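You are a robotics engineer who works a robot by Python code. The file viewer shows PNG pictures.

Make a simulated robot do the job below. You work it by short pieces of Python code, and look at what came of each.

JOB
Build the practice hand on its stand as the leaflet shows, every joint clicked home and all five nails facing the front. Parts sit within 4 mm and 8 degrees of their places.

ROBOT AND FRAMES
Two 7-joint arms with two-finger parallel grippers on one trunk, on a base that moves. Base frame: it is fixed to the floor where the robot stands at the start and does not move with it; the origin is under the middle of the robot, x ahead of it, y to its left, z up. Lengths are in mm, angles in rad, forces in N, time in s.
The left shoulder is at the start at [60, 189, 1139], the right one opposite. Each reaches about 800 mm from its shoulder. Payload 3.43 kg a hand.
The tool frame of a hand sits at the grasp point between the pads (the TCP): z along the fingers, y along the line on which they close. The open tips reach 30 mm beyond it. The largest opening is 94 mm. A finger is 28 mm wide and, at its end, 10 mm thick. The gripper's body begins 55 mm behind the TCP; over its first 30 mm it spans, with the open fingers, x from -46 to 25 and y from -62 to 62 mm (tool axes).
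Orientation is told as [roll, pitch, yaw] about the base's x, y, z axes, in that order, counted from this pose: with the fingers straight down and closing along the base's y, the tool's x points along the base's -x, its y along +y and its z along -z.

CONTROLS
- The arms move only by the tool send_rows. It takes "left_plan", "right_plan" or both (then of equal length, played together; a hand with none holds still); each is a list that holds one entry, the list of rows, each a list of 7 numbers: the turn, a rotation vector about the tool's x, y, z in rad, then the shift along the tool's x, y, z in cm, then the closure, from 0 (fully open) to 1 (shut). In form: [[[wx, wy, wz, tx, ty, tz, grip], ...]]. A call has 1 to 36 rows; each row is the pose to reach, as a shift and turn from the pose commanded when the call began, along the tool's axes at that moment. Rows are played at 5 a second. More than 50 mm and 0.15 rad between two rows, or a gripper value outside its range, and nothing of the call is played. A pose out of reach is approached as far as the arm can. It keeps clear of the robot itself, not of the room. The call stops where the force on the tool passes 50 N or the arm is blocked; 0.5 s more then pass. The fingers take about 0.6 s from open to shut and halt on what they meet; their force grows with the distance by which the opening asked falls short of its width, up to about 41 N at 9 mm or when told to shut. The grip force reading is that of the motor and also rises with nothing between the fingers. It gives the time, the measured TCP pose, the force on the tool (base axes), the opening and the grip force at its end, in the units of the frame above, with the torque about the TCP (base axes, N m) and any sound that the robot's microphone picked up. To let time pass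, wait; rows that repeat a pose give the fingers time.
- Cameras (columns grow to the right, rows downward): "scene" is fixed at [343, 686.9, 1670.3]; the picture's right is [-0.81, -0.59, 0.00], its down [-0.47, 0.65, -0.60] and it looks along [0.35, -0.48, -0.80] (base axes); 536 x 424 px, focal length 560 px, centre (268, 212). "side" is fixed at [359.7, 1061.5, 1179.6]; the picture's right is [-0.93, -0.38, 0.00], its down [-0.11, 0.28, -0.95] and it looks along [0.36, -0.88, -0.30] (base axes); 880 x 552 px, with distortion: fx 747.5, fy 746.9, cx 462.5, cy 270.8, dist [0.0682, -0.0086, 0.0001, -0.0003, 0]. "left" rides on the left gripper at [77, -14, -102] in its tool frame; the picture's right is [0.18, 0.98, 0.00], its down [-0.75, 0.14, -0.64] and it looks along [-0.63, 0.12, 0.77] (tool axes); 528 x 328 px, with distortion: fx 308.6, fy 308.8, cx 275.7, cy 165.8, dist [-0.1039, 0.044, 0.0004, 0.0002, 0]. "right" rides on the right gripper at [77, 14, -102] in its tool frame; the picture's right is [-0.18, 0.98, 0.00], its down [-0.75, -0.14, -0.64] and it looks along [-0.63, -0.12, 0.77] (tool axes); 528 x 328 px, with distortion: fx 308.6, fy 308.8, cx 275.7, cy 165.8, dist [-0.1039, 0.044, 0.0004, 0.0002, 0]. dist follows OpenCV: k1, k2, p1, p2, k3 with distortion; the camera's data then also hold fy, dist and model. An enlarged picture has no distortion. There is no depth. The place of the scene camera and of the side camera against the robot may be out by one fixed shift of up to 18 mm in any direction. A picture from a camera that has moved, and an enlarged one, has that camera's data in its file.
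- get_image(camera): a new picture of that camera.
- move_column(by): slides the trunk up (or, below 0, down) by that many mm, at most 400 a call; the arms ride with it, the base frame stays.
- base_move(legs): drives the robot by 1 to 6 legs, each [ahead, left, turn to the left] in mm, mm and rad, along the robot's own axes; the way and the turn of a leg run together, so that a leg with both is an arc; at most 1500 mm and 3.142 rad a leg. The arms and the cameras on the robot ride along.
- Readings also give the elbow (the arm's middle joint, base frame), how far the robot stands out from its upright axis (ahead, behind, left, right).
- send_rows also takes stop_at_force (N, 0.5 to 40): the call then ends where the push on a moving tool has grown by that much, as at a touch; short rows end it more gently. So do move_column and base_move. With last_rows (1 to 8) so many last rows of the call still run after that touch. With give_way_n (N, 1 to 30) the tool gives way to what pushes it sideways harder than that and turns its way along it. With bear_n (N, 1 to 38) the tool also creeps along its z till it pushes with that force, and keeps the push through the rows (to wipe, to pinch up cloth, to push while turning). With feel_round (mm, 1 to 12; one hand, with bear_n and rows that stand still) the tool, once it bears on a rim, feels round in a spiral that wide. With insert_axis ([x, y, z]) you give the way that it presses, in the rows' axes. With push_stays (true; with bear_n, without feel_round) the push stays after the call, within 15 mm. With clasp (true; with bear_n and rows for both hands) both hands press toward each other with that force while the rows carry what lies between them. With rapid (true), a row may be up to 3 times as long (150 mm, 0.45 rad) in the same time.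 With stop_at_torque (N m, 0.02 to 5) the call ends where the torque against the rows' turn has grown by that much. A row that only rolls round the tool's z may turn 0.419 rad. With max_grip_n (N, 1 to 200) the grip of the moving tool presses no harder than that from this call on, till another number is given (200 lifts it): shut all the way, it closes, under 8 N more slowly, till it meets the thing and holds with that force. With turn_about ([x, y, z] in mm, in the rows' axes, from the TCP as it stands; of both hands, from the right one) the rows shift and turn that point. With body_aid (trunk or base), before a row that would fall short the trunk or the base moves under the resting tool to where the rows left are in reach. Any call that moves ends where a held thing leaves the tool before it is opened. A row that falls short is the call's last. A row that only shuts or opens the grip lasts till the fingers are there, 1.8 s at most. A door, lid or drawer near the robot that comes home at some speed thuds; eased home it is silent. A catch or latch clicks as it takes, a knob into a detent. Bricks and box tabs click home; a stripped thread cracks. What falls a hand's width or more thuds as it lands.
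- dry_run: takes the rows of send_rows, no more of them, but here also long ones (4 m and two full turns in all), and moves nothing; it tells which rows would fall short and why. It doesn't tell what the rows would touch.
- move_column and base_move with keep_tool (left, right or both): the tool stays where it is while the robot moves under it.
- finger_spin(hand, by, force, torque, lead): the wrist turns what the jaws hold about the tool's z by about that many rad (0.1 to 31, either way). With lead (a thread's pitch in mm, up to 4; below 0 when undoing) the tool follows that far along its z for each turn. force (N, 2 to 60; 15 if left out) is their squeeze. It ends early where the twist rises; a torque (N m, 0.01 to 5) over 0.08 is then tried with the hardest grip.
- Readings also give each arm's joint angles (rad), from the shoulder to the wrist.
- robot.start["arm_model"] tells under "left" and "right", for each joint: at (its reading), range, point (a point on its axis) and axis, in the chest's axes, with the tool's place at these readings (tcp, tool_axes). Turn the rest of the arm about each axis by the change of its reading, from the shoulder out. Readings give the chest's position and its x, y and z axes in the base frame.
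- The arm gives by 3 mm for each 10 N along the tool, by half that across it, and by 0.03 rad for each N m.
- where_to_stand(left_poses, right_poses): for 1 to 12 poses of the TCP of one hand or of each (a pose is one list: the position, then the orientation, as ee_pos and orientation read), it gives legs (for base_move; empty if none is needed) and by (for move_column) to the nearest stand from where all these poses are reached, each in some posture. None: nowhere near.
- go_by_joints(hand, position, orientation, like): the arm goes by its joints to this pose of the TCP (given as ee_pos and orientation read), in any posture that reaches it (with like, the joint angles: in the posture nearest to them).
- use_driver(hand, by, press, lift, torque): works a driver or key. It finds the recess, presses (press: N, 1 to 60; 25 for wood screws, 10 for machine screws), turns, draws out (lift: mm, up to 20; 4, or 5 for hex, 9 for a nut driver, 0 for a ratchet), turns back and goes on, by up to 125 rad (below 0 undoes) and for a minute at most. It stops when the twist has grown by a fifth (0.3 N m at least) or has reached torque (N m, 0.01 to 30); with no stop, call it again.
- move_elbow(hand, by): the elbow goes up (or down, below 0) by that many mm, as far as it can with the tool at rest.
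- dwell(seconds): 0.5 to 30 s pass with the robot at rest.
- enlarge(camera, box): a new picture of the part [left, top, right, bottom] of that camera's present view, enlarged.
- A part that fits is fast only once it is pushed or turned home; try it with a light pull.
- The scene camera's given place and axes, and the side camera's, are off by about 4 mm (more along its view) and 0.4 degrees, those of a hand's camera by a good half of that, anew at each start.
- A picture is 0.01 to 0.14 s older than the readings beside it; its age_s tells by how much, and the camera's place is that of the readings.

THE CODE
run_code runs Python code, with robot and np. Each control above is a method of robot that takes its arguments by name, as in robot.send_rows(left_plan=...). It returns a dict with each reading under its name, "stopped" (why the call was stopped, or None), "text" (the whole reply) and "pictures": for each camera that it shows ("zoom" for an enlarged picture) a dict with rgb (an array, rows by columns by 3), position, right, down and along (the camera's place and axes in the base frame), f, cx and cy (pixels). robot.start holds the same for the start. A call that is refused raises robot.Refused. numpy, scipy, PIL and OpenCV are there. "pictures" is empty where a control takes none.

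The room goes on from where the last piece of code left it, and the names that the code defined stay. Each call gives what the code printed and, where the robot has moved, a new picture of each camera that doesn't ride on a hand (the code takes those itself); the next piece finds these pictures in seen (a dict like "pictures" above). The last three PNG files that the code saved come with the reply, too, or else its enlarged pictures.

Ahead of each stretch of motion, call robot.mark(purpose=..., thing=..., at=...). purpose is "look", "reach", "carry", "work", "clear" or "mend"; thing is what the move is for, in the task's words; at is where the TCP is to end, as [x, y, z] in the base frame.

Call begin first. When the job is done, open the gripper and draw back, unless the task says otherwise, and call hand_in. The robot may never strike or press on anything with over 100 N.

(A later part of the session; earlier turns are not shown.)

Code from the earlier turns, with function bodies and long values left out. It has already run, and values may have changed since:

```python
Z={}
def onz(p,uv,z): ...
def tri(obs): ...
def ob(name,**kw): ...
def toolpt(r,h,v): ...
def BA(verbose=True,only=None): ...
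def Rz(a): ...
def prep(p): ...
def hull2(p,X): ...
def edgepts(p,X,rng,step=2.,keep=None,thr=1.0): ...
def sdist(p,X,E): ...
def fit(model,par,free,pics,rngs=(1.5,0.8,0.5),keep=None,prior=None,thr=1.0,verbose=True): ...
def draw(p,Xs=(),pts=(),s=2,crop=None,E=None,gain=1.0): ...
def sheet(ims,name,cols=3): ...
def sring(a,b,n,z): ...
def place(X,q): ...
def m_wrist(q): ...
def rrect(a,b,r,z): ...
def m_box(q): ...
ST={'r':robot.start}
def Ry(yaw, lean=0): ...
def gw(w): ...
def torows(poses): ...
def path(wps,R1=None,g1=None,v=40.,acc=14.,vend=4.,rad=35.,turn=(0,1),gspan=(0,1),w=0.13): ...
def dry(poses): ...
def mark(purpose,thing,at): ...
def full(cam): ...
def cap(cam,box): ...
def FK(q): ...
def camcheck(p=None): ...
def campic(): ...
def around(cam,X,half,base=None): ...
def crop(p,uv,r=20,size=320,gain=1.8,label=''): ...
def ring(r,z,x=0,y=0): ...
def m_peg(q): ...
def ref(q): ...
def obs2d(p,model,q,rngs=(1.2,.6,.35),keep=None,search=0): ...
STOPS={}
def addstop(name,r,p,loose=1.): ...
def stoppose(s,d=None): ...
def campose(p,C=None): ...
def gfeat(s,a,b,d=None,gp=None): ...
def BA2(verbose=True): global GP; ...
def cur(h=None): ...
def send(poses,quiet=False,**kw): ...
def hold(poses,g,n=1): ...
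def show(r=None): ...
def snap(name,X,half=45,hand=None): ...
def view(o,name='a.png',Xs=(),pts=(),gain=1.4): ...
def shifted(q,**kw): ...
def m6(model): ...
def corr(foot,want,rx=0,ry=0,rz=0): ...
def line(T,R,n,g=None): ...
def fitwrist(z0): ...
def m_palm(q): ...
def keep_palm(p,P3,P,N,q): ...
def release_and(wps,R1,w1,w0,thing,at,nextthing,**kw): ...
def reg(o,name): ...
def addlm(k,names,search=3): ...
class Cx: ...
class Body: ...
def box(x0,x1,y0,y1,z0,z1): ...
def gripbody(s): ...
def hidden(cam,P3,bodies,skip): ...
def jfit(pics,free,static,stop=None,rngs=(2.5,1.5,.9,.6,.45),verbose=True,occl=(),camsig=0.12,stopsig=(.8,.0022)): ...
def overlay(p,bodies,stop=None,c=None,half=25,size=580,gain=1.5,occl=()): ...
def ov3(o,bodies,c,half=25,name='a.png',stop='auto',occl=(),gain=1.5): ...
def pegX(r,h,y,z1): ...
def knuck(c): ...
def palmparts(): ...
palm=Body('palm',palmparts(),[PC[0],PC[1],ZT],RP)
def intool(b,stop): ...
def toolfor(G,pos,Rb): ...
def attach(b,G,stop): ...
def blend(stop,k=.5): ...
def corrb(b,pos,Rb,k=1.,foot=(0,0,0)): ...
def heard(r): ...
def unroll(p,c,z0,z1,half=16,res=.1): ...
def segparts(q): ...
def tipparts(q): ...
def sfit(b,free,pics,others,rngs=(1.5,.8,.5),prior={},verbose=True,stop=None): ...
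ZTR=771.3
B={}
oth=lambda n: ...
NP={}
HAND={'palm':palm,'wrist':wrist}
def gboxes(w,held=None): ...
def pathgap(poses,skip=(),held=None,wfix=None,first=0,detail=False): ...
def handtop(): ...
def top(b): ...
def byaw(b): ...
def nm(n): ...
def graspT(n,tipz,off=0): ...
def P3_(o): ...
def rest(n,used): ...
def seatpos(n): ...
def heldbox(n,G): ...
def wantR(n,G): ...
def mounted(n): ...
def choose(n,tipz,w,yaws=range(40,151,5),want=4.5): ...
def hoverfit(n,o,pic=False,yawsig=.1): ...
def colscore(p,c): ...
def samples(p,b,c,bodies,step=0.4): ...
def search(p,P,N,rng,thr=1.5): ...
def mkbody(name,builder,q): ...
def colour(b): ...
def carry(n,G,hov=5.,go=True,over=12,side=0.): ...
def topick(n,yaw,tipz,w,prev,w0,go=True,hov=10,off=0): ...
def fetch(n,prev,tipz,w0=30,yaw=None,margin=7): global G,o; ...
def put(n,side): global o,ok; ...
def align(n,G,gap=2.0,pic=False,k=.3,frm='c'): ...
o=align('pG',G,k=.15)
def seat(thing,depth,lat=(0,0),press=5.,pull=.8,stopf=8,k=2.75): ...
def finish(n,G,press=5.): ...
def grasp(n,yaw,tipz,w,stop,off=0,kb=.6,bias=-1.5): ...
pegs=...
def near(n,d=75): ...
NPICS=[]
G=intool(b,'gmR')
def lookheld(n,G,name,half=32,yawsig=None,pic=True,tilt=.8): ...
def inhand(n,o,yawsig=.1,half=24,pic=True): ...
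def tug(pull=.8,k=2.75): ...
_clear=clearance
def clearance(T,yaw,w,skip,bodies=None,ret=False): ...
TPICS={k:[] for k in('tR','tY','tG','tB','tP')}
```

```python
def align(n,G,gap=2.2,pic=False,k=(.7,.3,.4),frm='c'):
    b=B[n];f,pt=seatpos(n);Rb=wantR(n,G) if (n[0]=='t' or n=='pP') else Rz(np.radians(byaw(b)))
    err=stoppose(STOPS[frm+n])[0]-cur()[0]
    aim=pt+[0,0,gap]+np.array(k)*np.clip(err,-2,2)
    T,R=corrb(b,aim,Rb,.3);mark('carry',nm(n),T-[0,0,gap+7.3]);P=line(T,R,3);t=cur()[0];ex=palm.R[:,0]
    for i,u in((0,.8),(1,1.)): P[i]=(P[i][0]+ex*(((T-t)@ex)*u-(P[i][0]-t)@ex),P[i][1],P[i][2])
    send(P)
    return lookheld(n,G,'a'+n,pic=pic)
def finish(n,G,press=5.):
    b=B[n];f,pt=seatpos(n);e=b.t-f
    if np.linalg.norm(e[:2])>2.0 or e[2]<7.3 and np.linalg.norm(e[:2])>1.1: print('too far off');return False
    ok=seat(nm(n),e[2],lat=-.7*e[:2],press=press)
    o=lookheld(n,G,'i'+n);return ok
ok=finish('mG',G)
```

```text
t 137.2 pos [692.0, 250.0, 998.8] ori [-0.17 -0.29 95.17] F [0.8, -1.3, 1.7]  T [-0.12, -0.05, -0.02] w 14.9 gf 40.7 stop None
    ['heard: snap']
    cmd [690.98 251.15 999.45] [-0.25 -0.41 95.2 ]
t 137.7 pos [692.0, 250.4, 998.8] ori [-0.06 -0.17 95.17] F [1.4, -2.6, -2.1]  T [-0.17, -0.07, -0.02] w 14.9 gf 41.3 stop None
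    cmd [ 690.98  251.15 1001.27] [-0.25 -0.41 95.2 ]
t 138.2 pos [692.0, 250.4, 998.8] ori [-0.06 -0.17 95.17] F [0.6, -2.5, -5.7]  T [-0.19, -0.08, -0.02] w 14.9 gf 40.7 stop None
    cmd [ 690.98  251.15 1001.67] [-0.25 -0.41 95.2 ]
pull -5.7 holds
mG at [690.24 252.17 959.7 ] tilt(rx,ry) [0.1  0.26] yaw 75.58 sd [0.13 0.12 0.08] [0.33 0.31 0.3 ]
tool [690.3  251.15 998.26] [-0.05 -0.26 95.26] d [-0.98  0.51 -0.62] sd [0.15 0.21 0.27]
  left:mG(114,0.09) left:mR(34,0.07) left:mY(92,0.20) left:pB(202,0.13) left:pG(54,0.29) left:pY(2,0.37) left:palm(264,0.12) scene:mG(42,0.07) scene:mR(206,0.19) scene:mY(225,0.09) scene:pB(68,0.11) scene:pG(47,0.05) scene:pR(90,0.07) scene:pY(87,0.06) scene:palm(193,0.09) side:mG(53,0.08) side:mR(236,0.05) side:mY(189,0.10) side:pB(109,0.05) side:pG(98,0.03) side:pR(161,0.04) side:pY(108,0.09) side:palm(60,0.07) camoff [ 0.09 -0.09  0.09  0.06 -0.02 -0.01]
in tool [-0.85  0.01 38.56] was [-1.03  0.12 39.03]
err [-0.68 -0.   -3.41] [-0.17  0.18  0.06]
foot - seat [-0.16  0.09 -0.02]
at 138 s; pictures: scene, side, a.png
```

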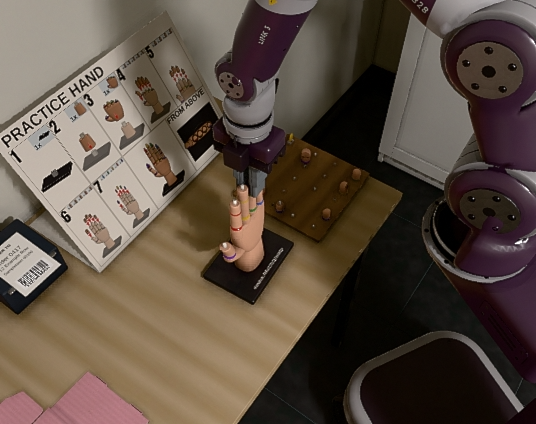

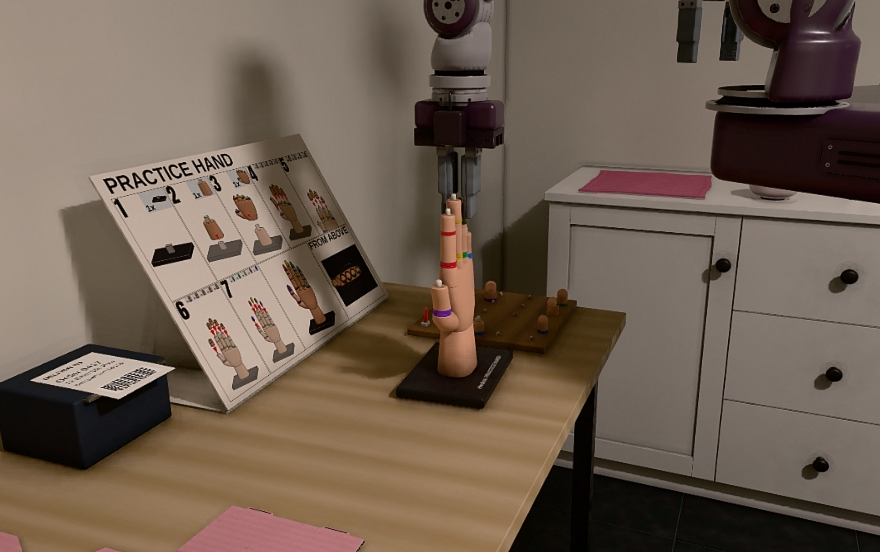

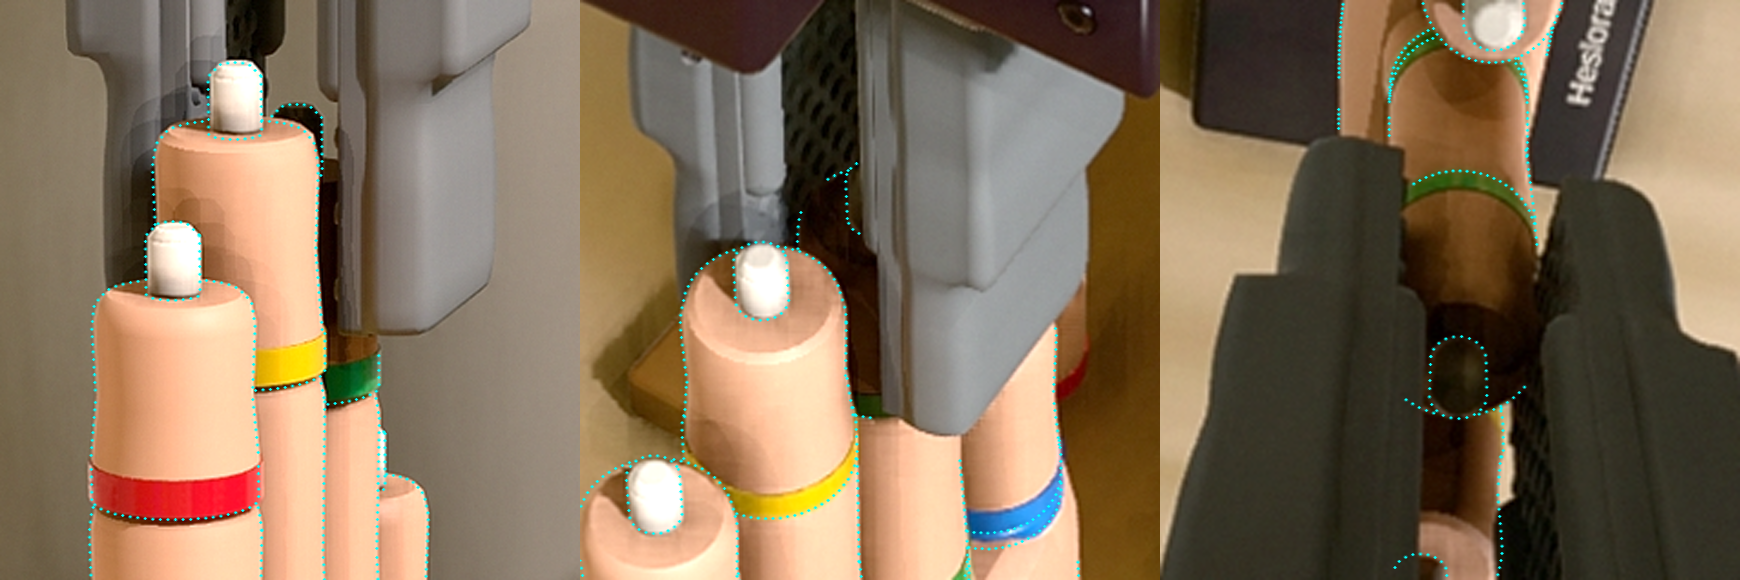

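```python
mounted('mG');fetch('mB','mG',7.3,w0=27,yaw=95)
for k in('tR','tB'):
    p=around('left',B[k].W([0,0,14]),24,o['full']);p['stop']='gmB';TPICS[k].append(p)
sheet([draw(TPICS[k][0],s=1.4,gain=2) for k in('tR','tB')],'b.png')
```

```text
gaps 4.8mG 5.1mG 13.8mY 25.1mG 38.8mG 38.8pB 44.5pB 39.7pB 37.4pB 31.5mB 19.1mB 14.2mB
12 rows, gap 4.8
t 139.8 pos [692.1, 250.4, 998.7] ori [ 0.   -0.06 95.17] F [0.2, -0.1, 0.7] [0.1, -0.17, 0.05] T [0.03, 0.0, 0.0] w 27.2 gf 0.0 stop None
    cmd [ 690.64  251.15 1000.71] [-0.25 -0.41 95.2 ]
t 142.6 pos [708.8, 133.5, 836.9] ori [ 0.06  0.06 95.34] F [0.4, -0.4, -0.2]  T [0.01, 0.02, -0.03] w 23.3 gf 0.1 stop None
    cmd [710.43 134.5  836.8 ] [ 0.  0. 95.]
mB at [710.45 134.38 771.43] tilt(rx,ry) [-0. -0.] yaw -0.00 sd [0.05 0.07 0.04] [0.05 0.05 0.1 ]
tool [709.77 133.77 837.29] [ 0.18 -0.03 95.3 ] d [0.36 0.37 0.13] sd [0.17 0.2  0.27]
  left:mB(223,0.07) left:pegs(110,0.13) scene:mB(187,0.07) scene:pegs(213,0.09) side:mB(173,0.04) side:pegs(337,0.06) camoff [-0.04  0.05 -0.12  0.05  0.01 -0.  ]
moved [ 0.02 -0.12 -0.01]
err [-0.67 -0.73  0.49] [0.01 0.18 0.3 ]
clear (2.2, 'pegs')
t 143.9 pos [709.7, 132.4, 809.2] ori [ 0.17  0.06 95.34] F [0.4, 0.6, -0.4]  T [0.0, 0.02, -0.02] w 23.3 gf 0.0 stop None
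    cmd [710.56 133.18 808.73] [ 0.  0. 95.]
at grasp, tool off by [ 0.48  0.48 -0.8 ]
t 144.6 pos [710.0, 132.5, 809.3] ori [ 0.23  0.17 94.77] F [-0.1, -1.0, -0.7] [-0.21, -0.26, -0.06] T [-0.01, 0.0, 0.01] w 13.5 gf 40.6 stop None
    cmd [710.56 133.18 808.73] [ 0.  0. 95.]
mB at [710.22 134.67 771.44] tilt(rx,ry) [0.14 0.42] yaw 0.00 sd [0.1  0.12 0.08] [0.46 0.34 0.1 ]
tool [710.5  132.6  809.78] [ 0.27  0.07 94.77] d [0.33 0.44 0.58] sd [0.16 0.22 0.3 ]
  left:mB(100,0.07) left:pegs(68,0.09) scene:mB(87,0.12) scene:pegs(160,0.12) side:mB(116,0.04) side:pegs(306,0.06) camoff [-0.02  0.   -0.08  0.04  0.01 -0.01]
in tool [-2.13 -0.08 38.33] tilt [ 0.25 -0.13]
err [-0.06 -0.58  1.05] [-0.1   0.27 -0.23]
at 145 s; pictures: scene, side, a.png, b.png
```

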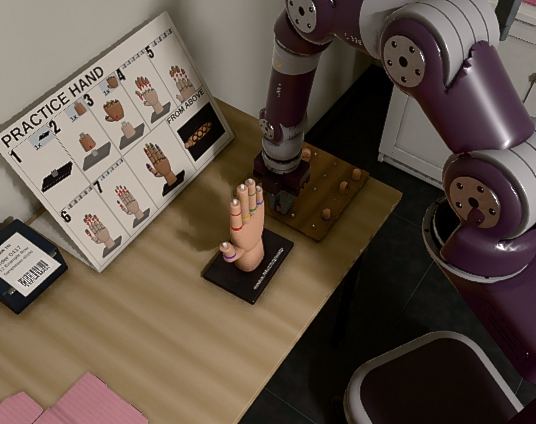

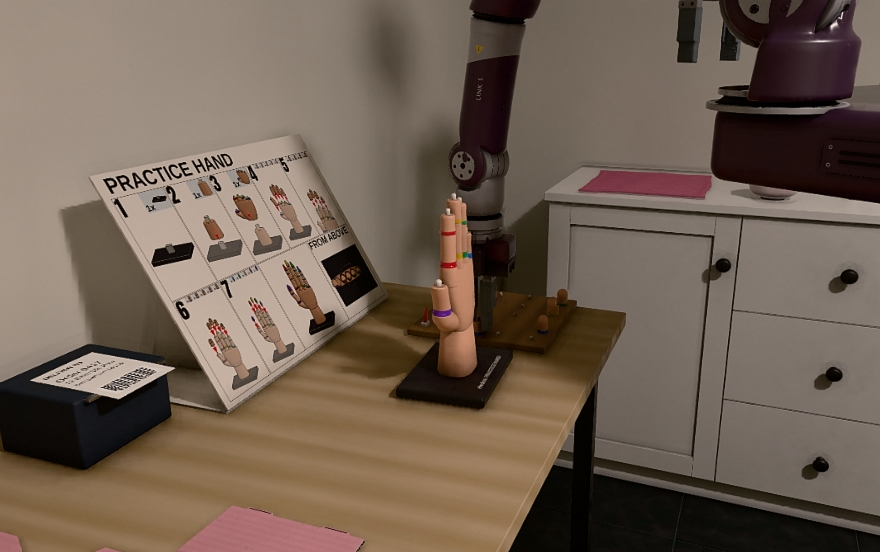

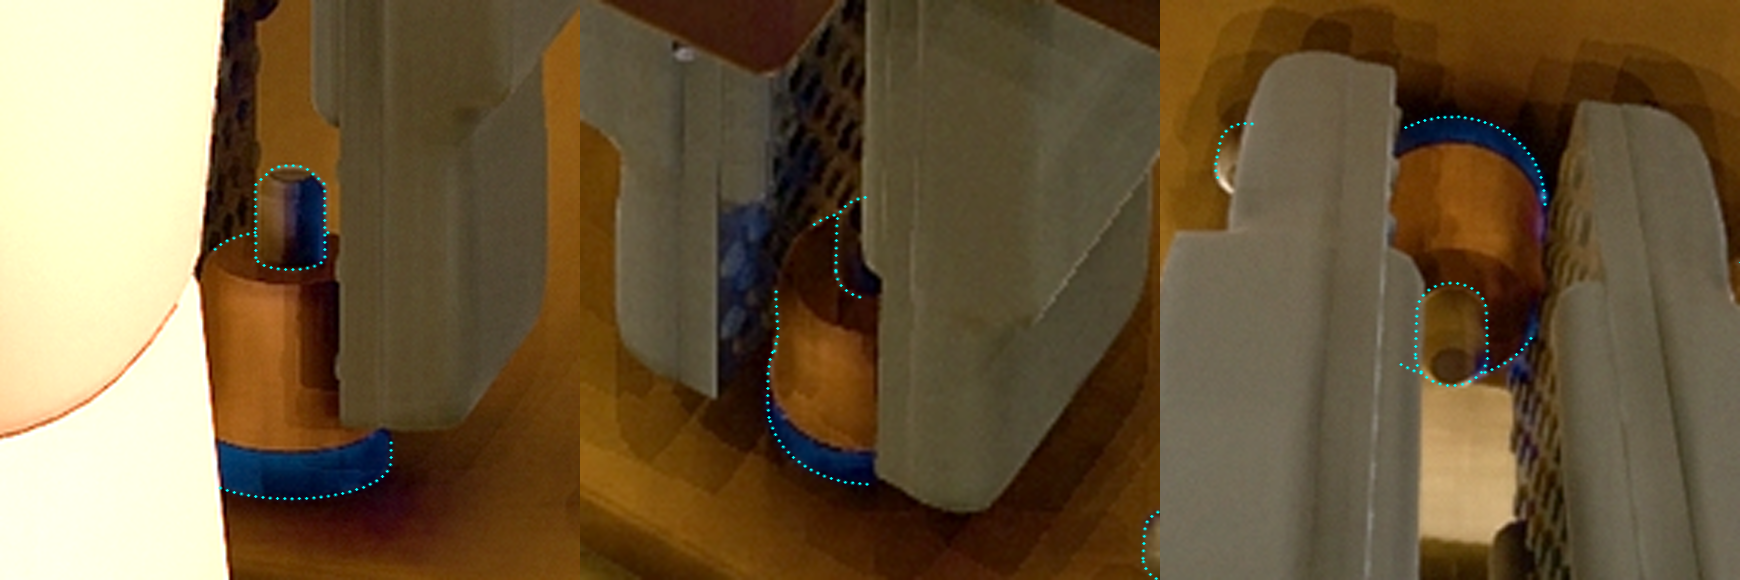

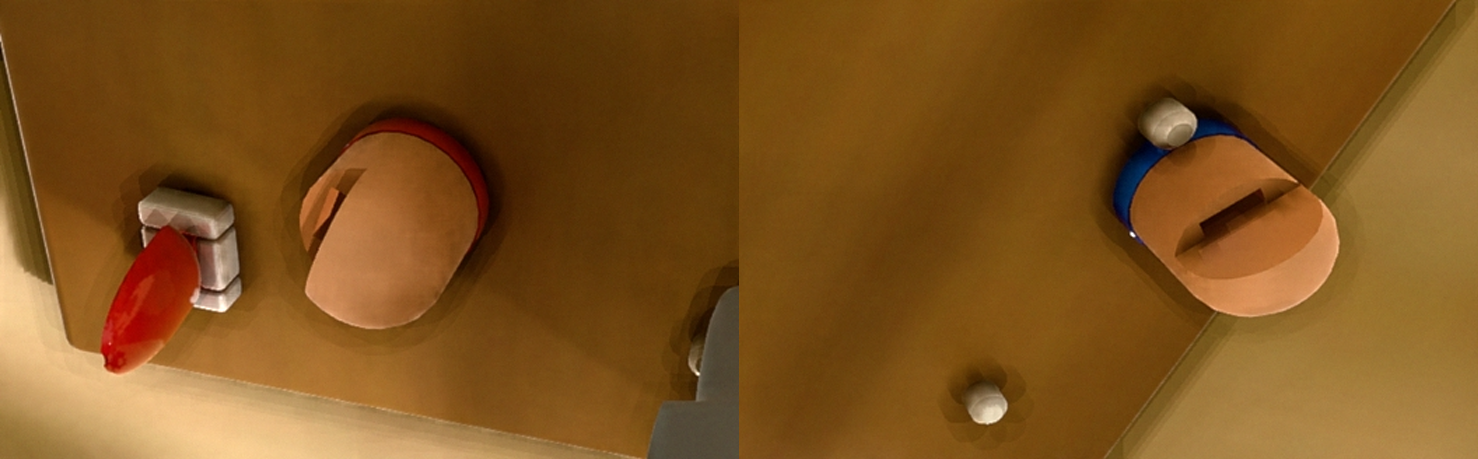

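```python
for k in('nR','nB'):
    p=around('left',NP[k]-[0,0,14],22,o['full']);p['stop']='gmB';NPICS.append(p)
put('mB',-3.5)
```

```text
gaps 28.1tR 30.0tR 34.1tR 39.4pB 38.5pB 45.3mG 39.0pB 36.5pB 24.6mG 9.5mG 6.5mG 4.9pB
12 rows 4.9
t 147.5 pos [692.3, 224.6, 992.9] ori [-0.06  0.11 95.23] F [0.1, 0.1, -0.9]  T [-0.01, 0.03, 0.03] w 13.5 gf 40.5 stop None
    cmd [692.71 224.75 993.59] [-0.13  0.25 95.2 ]
mB at [692.19 227.38 954.97] tilt(rx,ry) [0.79 0.12] yaw 0.53 sd [0.12 0.13 0.08] [0.42 0.37 0.3 ]
tool [692.27 225.38 992.81] [ 0.03  0.08 95.29] d [0.04 0.47 0.01] sd [0.18 0.3  0.43]
  left:mB(91,0.10) left:mG(70,0.19) left:mY(23,0.46) left:pB(57,0.32) left:pG(12,0.45) left:palm(188,0.14) scene:mB(54,0.09) scene:mG(183,0.08) scene:mR(207,0.13) scene:mY(221,0.08) scene:pB(101,0.11) scene:pG(77,0.05) scene:pR(32,0.06) scene:pY(66,0.04) scene:palm(120,0.08) side:mB(64,0.05) side:mG(118,0.06) side:mR(234,0.04) side:mY(191,0.10) side:pB(110,0.05) side:pG(99,0.02) side:pR(166,0.03) side:pY(108,0.08) side:palm(65,0.14) camoff [-0.01 -0.2   0.1  -0.11  0.01 -0.01]
in tool [-2.05 -0.13 37.83] was [-2.13 -0.08 38.33]
err [-0.45  0.63 -0.78] [0.15 0.18 0.1 ]
foot - seat [-0.2  -2.83 12.12]
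t 148.6 pos [691.6, 228.7, 990.5] ori [-0.29  0.69 95.28] F [-0.2, 0.5, -0.2]  T [-0.01, -0.02, -0.01] w 13.5 gf 41.1 stop None
    cmd [692.58 227.92 990.77] [-0.15  0.49 95.2 ]
mB at [692.43 230.22 952.82] tilt(rx,ry) [-0.12 -0.52] yaw 0.49 sd [0.13 0.13 0.09] [0.42 0.41 0.3 ]
tool [692.04 228.67 990.45] [-0.23  0.56 95.27] d [-0.2   0.02 -0.65] sd [0.17 0.27 0.36]
  left:mB(93,0.09) left:mG(73,0.18) left:mY(23,0.33) left:pB(68,0.25) left:pG(8,0.35) left:palm(192,0.15) scene:mB(32,0.08) scene:mG(180,0.10) scene:mR(215,0.13) scene:mY(221,0.09) scene:pB(74,0.12) scene:pG(76,0.05) scene:pR(48,0.05) scene:pY(67,0.04) scene:palm(141,0.09) side:mB(46,0.06) side:mG(119,0.09) side:mR(235,0.05) side:mY(184,0.08) side:pB(111,0.05) side:pG(101,0.03) side:pR(203,0.04) side:pY(108,0.08) side:palm(77,0.08) camoff [-0.   -0.15  0.1  -0.11 -0.    0.01]
in tool [-1.88 -0.38 37.62] was [-2.13 -0.08 38.33]
err [-0.54  0.74 -0.32] [-0.06 -0.09  0.07]
foot - seat [0.04 0.01 9.96]
t 149.7 pos [690.9, 227.9, 981.8] ori [-0.29  0.69 95.28] F [1.7, -0.2, -0.4]  T [0.04, -0.08, -0.01] w 13.5 gf 40.7 stop None
    ['heard: snap']
    cmd [692.55 227.92 980.51] [-0.15  0.49 95.2 ]
t 150.1 pos [691.2, 228.3, 979.8] ori [-0.17  0.69 95.17] F [0.2, -1.2, -3.1]  T [0.01, -0.01, -0.01] w 13.5 gf 41.0 stop None
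    cmd [692.55 227.92 981.81] [-0.15  0.49 95.2 ]
pull -3.1 holds
mB at [692.47 230.44 942.93] tilt(rx,ry) [-0.53  0.71] yaw 0.45 sd [0.12 0.14 0.1 ] [0.49 0.43 0.3 ]
tool [692.01 228.94 980.37] [-0.14  0.56 95.24] d [ 0.36  0.32 -0.27] sd [0.17 0.28 0.36]
  left:mB(99,0.11) left:mG(69,0.16) left:mY(3,0.42) left:pB(53,0.32) left:pG(20,0.24) left:palm(190,0.15) scene:mB(23,0.20) scene:mG(180,0.07) scene:mR(212,0.18) scene:mY(222,0.09) scene:pB(41,0.12) scene:pG(71,0.04) scene:pR(82,0.07) scene:pY(83,0.08) scene:palm(190,0.13) side:mB(37,0.09) side:mG(118,0.12) side:mR(238,0.06) side:mY(179,0.09) side:pB(80,0.05) side:pG(105,0.03) side:pR(199,0.06) side:pY(108,0.10) side:palm(138,0.10) camoff [ 0.14 -0.05  0.17  0.01  0.01 -0.  ]
in tool [-1.82 -0.5  37.43] was [-2.13 -0.08 38.33]
err [-0.54  1.02 -1.43] [-0.07  0.    0.04]
foot - seat [0.08 0.23 0.07]
at 150 s; pictures: scene, side, a.png
```

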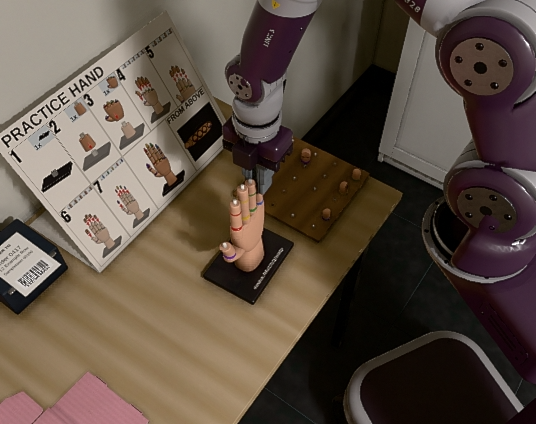

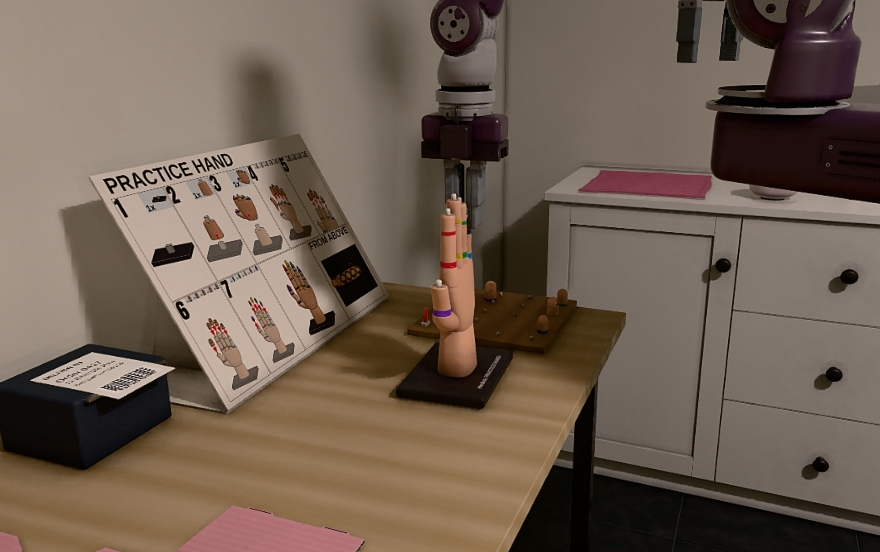

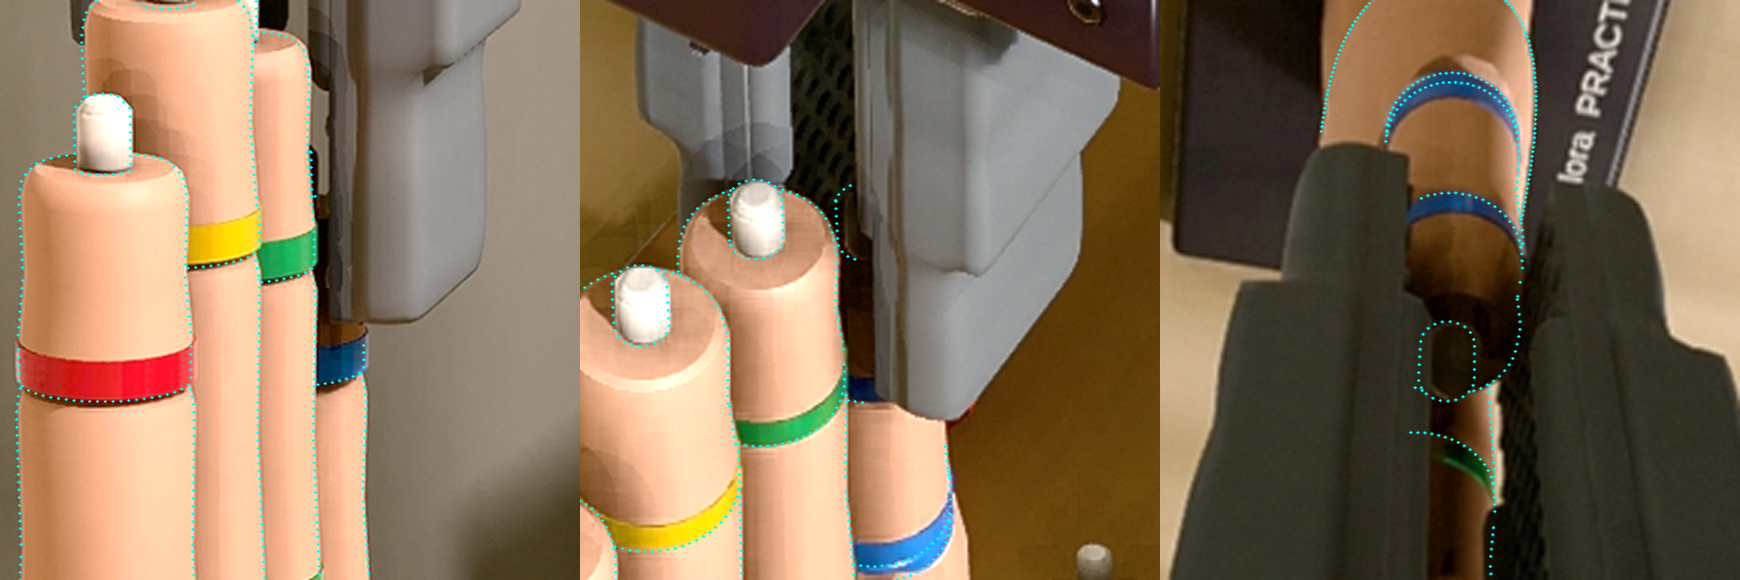

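```python
mounted('mB')
def chord(n,p,uvs,slot=None):
    b=B[n];best=[]
    for z in np.arange(8,20,.1):
        X=[onz(p,np.array(u),ZTR+z)-b.t for u in uvs];best.append((sum((np.linalg.norm(x[:2])-b.q['r'])**2 for x in X),z,X))
    e,z,X=min(best,key=lambda a:a[0]);d=(X[1]-X[0])[:2];nrm=np.array([d[1],-d[0]])/np.linalg.norm(d);m=(X[0]+X[1])[:2]/2
    if nrm@m<0: nrm=-nrm
    yaw=np.degrees(np.arctan2(-nrm[1],-nrm[0]));print(n,'zl',round(z,1),'yaw',round(yaw,1),'dc',round(nrm@m,2),'e',round(e,3),'L',b.q['L'])
    if slot: print([((onz(p,np.array(u),ZTR+z)-b.t)@Rz(np.radians(yaw)))[:2] for u in slot])
    return z,yaw,nrm@m
f=lambda L,ox=0:[((x-ox)/1.4,y/1.4) for x,y in L]
chord('tY',TPICS['tY'][0],f([(1067,188),(1184,236)],739),f([(1114,183),(1164,204),(1152,222),(1099,201)],739))
chord('tG',TPICS['tG'][0],f([(343,171),(324,292)]),f([(314,206),(334,208),(327,247),(308,245)]))
chord('tB',TPICS['tB'][0],f([(1175,256),(1301,183)],739),f([(1200,223),(1261,188),(1266,202),(1205,237)],739))
chord('tP',Z['L_nails'],[(170/2.5,152/2.5),(257/2.5,232/2.5)])
oo=around('scene',B['tP'].W([0,0,15]),20)
sheet([crop(Z['L_nails'],(80,85),45,500,2.2),crop(TPICS['tR'][0],(260,155),90,500,2),crop(Z['side_trayL'],(670,215),90,500,2)],'a.png')
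```

```text
tY zl 15.6 yaw 7.4 dc 4.23 e 0.005 L 26.974490158371882
[array([-6.64, -3.27]), array([-6.62,  3.13]), array([-4.32,  3.3 ]), array([-4.25, -3.46])]
tG zl 13.8 yaw 113.4 dc 3.62 e 0.257 L 26.084977778919725
[array([-6.16,  2.78]), array([-3.97,  2.82]), array([-4.07, -1.56]), array([-6.2 , -1.59])]
tB zl 14.8 yaw 146.1 dc 2.76 e 0.041 L 25.071562202675814
[array([-5.12, -3.12]), array([-5.03,  3.41]), array([-2.92,  3.3 ]), array([-2.97, -3.28])]
tP zl 13.5 yaw -62.2 dc 4.84 e 0.004 L 31.194356692815308
at 150 s; pictures: a.png
```

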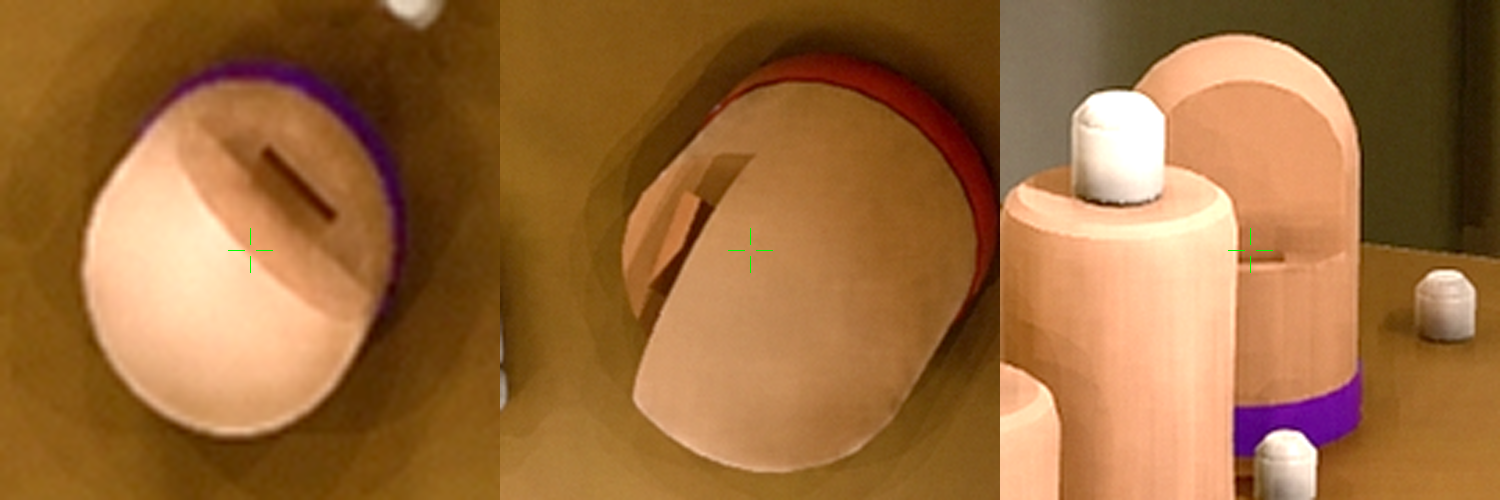

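```python
_tip0=tipparts
def tipparts(q):
    ps=_tip0(q);r,L,zl,dc=q['r'],q['L'],q['zl'],q['dc'];U=ps[2][0]
    zc=max(L-q['hd'],zl+.1);hw=np.sqrt(r*r-dc*dc);a=np.linspace(0,np.pi,21)
    F=np.r_[[[-dc-.02,hw,zl],[-dc-.02,-hw,zl]],np.c_[np.full(21,-dc-.02),hw*np.cos(a),zc+(L-zc)*hw/r*np.sin(a)]];F=np.r_[F,F+[.01,0,0]]
    S=box(-dc-q['st'],-dc,-q['sw'],q['sw'],zl+.01,zl+.02)
    ps[2]=(np.r_[U,F+[.02,0,0]],)+ps[2][1:]
    return ps+[(F,True,None,1.),(S,True,lambda l:l[:,0]<-dc-.15,1.5)]
def colour(b):
    if b.name[0] in 'pmt' and hasattr(b,'q'):
        b.parts[0].col=(b.name[1],1)
        if b.name[0]=='t':
            for c in b.parts[3:]: c.occ=False
TPX={'tY':[Z['side_trayR'],Z['scene_tray']],'tG':[Z['side_trayR'],Z['scene_tray']],'tB':[Z['side_trayR'],Z['scene_tray']],'tR':[Z['side_trayL'],Z['scene_tray'],Z['L_nails']],'tP':[Z['side_trayL'],Z['side_trayR'],Z['scene_tray'],Z['L_nails']]}
TRAY0=[mkbody(k,segparts,b.q) for k,b in HAND.items() if k[0] in 'pm' and k!='palm']
ims=[]
for n,yw,zl in(('tY',7.4,15.3),('tG',113,15),('tB',146,15),('tR',166,15),('tP',-62,16)):
    q=dict(B[n].q,yaw=yw,zl=zl,dc=B[n].q['r']-4.4,st=2.3,sw=3.3,z=771.35)
    if n=='tR': q.update(rb=8.5,r0=8.3,r=8.25)
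    B[n]=mkbody(n,tipparts,q)
    pics=TPX[n]+TPICS[n]
    B[n]=sfit(B[n],['x','y','yaw','zl','dc','L','r','r0','rb','hd'],pics,oth(n)+[b for b in TRAY0 if b.name not in('mB','mG') and n!='tB' or b.name=='pY']*(1),prior=dict(yaw=15,dc=.5,zl=1.5,r=.3,r0=.3,rb=.3,L=.5,hd=.5),rngs=(1.2,.8,.5,.35))
    ims+=[overlay(p,[B[n]],None,B[n].W([0,0,14]),17,350,gain=2) for p in (pics[-1],pics[0])]
sheet(ims[::2]+ims[1::2],'a.png',5)
```

```text
tY {'x': 632.56, 'y': 21.14, 'yaw': 6.46, 'zl': 15.21, 'dc': 4.03, 'L': 26.95, 'r': 8.61, 'r0': 8.68, 'rb': 8.89, 'hd': 8.38} n 727 med 0.037
tG {'x': 630.08, 'y': -24.62, 'yaw': 113.32, 'zl': 15.31, 'dc': 3.57, 'L': 25.94, 'r': 8.16, 'r0': 8.28, 'rb': 8.44, 'hd': 7.88} n 542 med 0.05
tB {'x': 626.44, 'y': 97.01, 'yaw': 145.48, 'zl': 14.99, 'dc': 2.81, 'L': 24.97, 'r': 7.4, 'r0': 7.42, 'rb': 7.65, 'hd': 7.34} n 583 med 0.033
tR {'x': 767.09, 'y': 122.55, 'yaw': 161.41, 'zl': 15.32, 'dc': 3.7, 'L': 26.16, 'r': 8.32, 'r0': 8.32, 'rb': 8.46, 'hd': 8.38} n 784 med 0.043
tP {'x': 742.51, 'y': -5.49, 'yaw': -64.68, 'zl': 15.22, 'dc': 5.3, 'L': 31.16, 'r': 9.82, 'r0': 9.82, 'rb': 10.13, 'hd': 9.88} n 911 med 0.038
at 150 s; pictures: a.png
```

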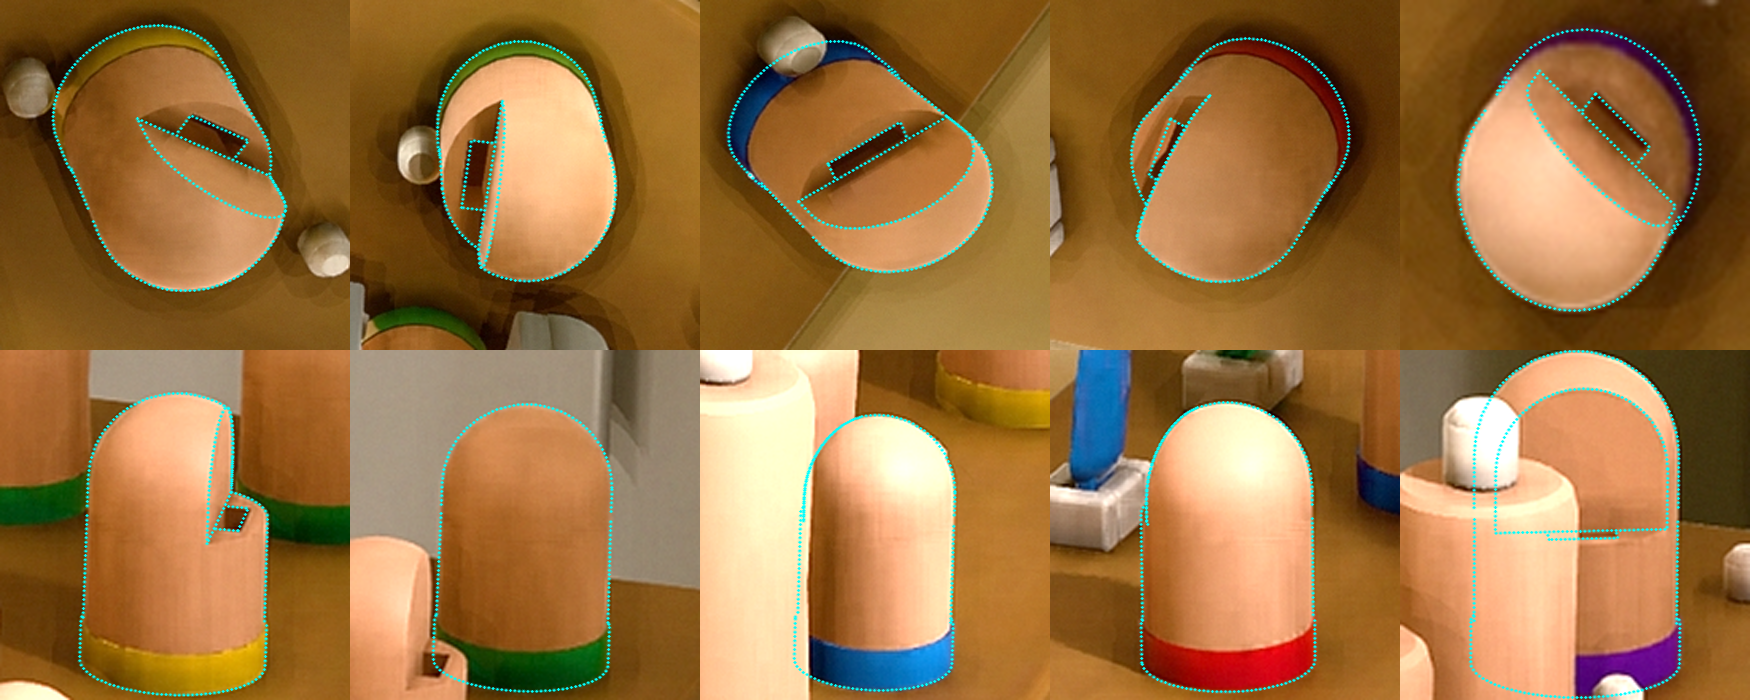

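```python
def topick(n,yaw,tipz,w,prev,w0,go=True,hov=10,off=0,bias=0,turn=(.2,.95),T=None):
    b=B[n];T=graspT(n,tipz,off)-Ry(yaw)[:,0]*bias if T is None else T;Th=np.array([T[0],T[1],top(b)+hov+30]);t,R=cur()
    X=np.concatenate([x.W(c.X) for x in HAND.values() for c in x.parts]);ht=X[X[:,1]<t[1]+16,2].max()
    zc=max(ht+14+30,t[2]+20);g0=ST['g'];ST['g']=gw(w0)
    yb=min(t[1]-25,195.);A=np.array([t[0],t[1],zc+6]);f=(t[1]-yb)/(t[1]-Th[1]);Bp=np.array([t[0]+(Th[0]-t[0])*f,yb,zc+6])
    L=np.linalg.norm(A-t)+np.linalg.norm(Bp-A)+np.linalg.norm(Th+[0,0,50]-Bp)+50
    P=path([A,Bp,Th+[0,0,50],Th],Ry(yaw),gw(w),v=36,acc=11,vend=2.5,rad=[16,45,40],turn=((np.linalg.norm(A-t)-5)/L,.96),gspan=(.25,.6),w=.143)
    gap=pathgap(P);ST['g']=g0;print(len(P),'rows, gap',gap)
    if not go or gap<2 or len(P)>36: print('not run');return P
    rr=robot.dry_run(left_plan=[torows(P)])['text']
    if 'every row' not in rr: print(rr);return P
    mark('clear',prev,A);send([(t,R,gw(w0))])
    mark('reach',nm(n),T);send(P)
    o=snap('k'+n,b.W([0,0,25]),50,hand=(b.W([0,0,20]),50));return o
def grasp(n,yaw,tipz,w,stop,off=0,kb=.25,bias=-1.2,tol=(2.2,2.,1.6)):
    blend(stop,kb);R1=Ry(yaw);T=graspT(n,tipz,off)-R1[:,0]*bias;t,R=cur();cl=clearance(T,yaw,w,[n]);print('clear',cl)
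    mark('reach',nm(n),T)
    P=path([np.array([T[0],T[1],t[2]-min(10,(t[2]-T[2])*.35)]),T],R1,gw(w),v=13,acc=5,vend=1.2,rad=6,turn=(0,.4),gspan=(0,.3))
    send(P)
    b=B[n];o=snap('d'+n,b.W([0,0,20]),40,hand=(b.W([0,0,20]),50));st=near(n)+[b]
    jfit(P3_(o),[],st,'d'+n,occl=rest('x',st),verbose=False,rngs=(2,1.2,.7,.5));ta,Ra=stoppose(STOPS['d'+n]);e=Ra.T@(ta-T);print('at grasp, tool off by',e)
    if (np.abs(e)>tol).any(): send(line(cur()[0]-.6*(ta-T),cur()[1],2))
    send([(*cur(),1.0)])
    o=snap('g'+n,b.W([0,0,20]),40,hand=(b.W([0,0,20]),40));return o
def near(n,d=80): return [b for k,b in B.items() if k!=n and k[0] in 'pmt' and np.linalg.norm(b.t-B[n].t)<d]+[pegs]
def fetchtip(n,prev,tipz,flip,bias,w0=26):
    global o,G
    w=2*B[n].q['rb']+7;yw=byaw(B[n])+(-90 if flip else 90)
    o=topick(n,yw,tipz,w,nm(prev),w0,bias=bias)
    if not isinstance(o,dict): return
    hoverfit(n,o,yawsig=3);ov3(o,[B[n]],B[n].W([0,0,14]),18,'b.png',occl=rest(n,[]),gain=2.2);yw=byaw(B[n])+(-90 if flip else 90)
    o=grasp(n,yw,tipz,w,'k'+n,bias=bias);G=inhand(n,o,yawsig=2,half=20);blend('g'+n,.3)
    print('tip yaw in tool',np.degrees(np.arctan2(G[1][1,1],G[1][0,1])))
fetchtip('tP','mB',7.5,False,1.5,w0=25)
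```

```text
gaps 4.6mB 6.2mB 8.6mG 24.7mG 38.9mB 50.0mB 65.2mB 82.8mB 95.1mB 101.6mB 87.9tP 69.3tP 47.8tP 30.5tP 19.2tP 14.2tP
16 rows, gap 4.6
t 150.9 pos [692.8, 229.5, 982.7] ori [-0.11  0.63 95.23] F [0.6, -0.6, 0.2] [-0.07, -0.39, -0.67] T [-0.02, -0.02, 0.0] w 25.2 gf 0.0 stop None
    cmd [692.28 228.43 981.84] [-0.15  0.49 95.2 ]
t 154.5 pos [746.6, -4.7, 842.6] ori [-0.23  0.17 25.44] F [-0.9, 0.0, -0.2]  T [0.02, 0.0, -0.02] w 27.6 gf 0.0 stop None
    cmd [743.87  -4.85 842.51] [ 0.    0.   25.32]
tP at [742.58  -5.65 771.35] tilt(rx,ry) [0.   0.01] yaw -64.23 sd [0.04 0.06 0.04] [0.05 0.05 0.41]
tool [745.19  -4.54 843.55] [-0.14  0.14 25.36] d [-1.03  0.03  1.17] sd [0.18 0.17 0.2 ]
  left:pegs(252,0.12) left:tP(300,0.06) scene:pegs(224,0.11) scene:tP(203,0.07) side:pegs(349,0.05) side:tP(376,0.05) camoff [-0.06  0.04 -0.07  0.06 -0.01 -0.  ]
moved [ 0.07 -0.16  0.  ]
err [1.33 0.32 1.04] [-0.19  0.06  0.04]
clear (2.3, 'pegs')
t 156.1 pos [742.1, -5.9, 810.3] ori [ 0.   -0.29 25.9 ] F [0.1, -0.9, -0.1]  T [0.04, 0.01, 0.03] w 27.6 gf 0.0 stop None
    cmd [743.93  -5.   808.85] [ 0.    0.   25.77]
at grasp, tool off by [ 1.6  -0.42 -1.08]
t 156.7 pos [742.3, -5.4, 810.4] ori [ 0.   -0.17 25.9 ] F [-0.9, -0.6, 0.6] [-0.17, 0.18, -0.1] T [-0.02, 0.03, 0.02] w 18.4 gf 40.9 stop None
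    cmd [743.93  -5.   808.85] [ 0.    0.   25.77]
tP at [742.79  -5.76 771.58] tilt(rx,ry) [0.27 0.11] yaw -64.58 sd [0.09 0.12 0.08] [0.33 0.36 0.61]
tool [742.88  -5.68 810.07] [ 0.07 -0.28 25.86] d [ 0.09 -0.2  -0.42] sd [0.17 0.16 0.25]
  left:pegs(110,0.04) left:tP(215,0.05) scene:pegs(237,0.07) side:pegs(346,0.04) side:tP(51,0.03) camoff [-0.07  0.02 -0.1  -0.03  0.    0.01]
in tool [ 0.31 -0.08 38.49] tilt [-0.27 -0.23]
err [-1.06 -0.68  1.21] [ 0.18 -0.23  0.09]
tip yaw in tool -179.559466481284
at 157 s; pictures: scene, side, b.png, a.png
```

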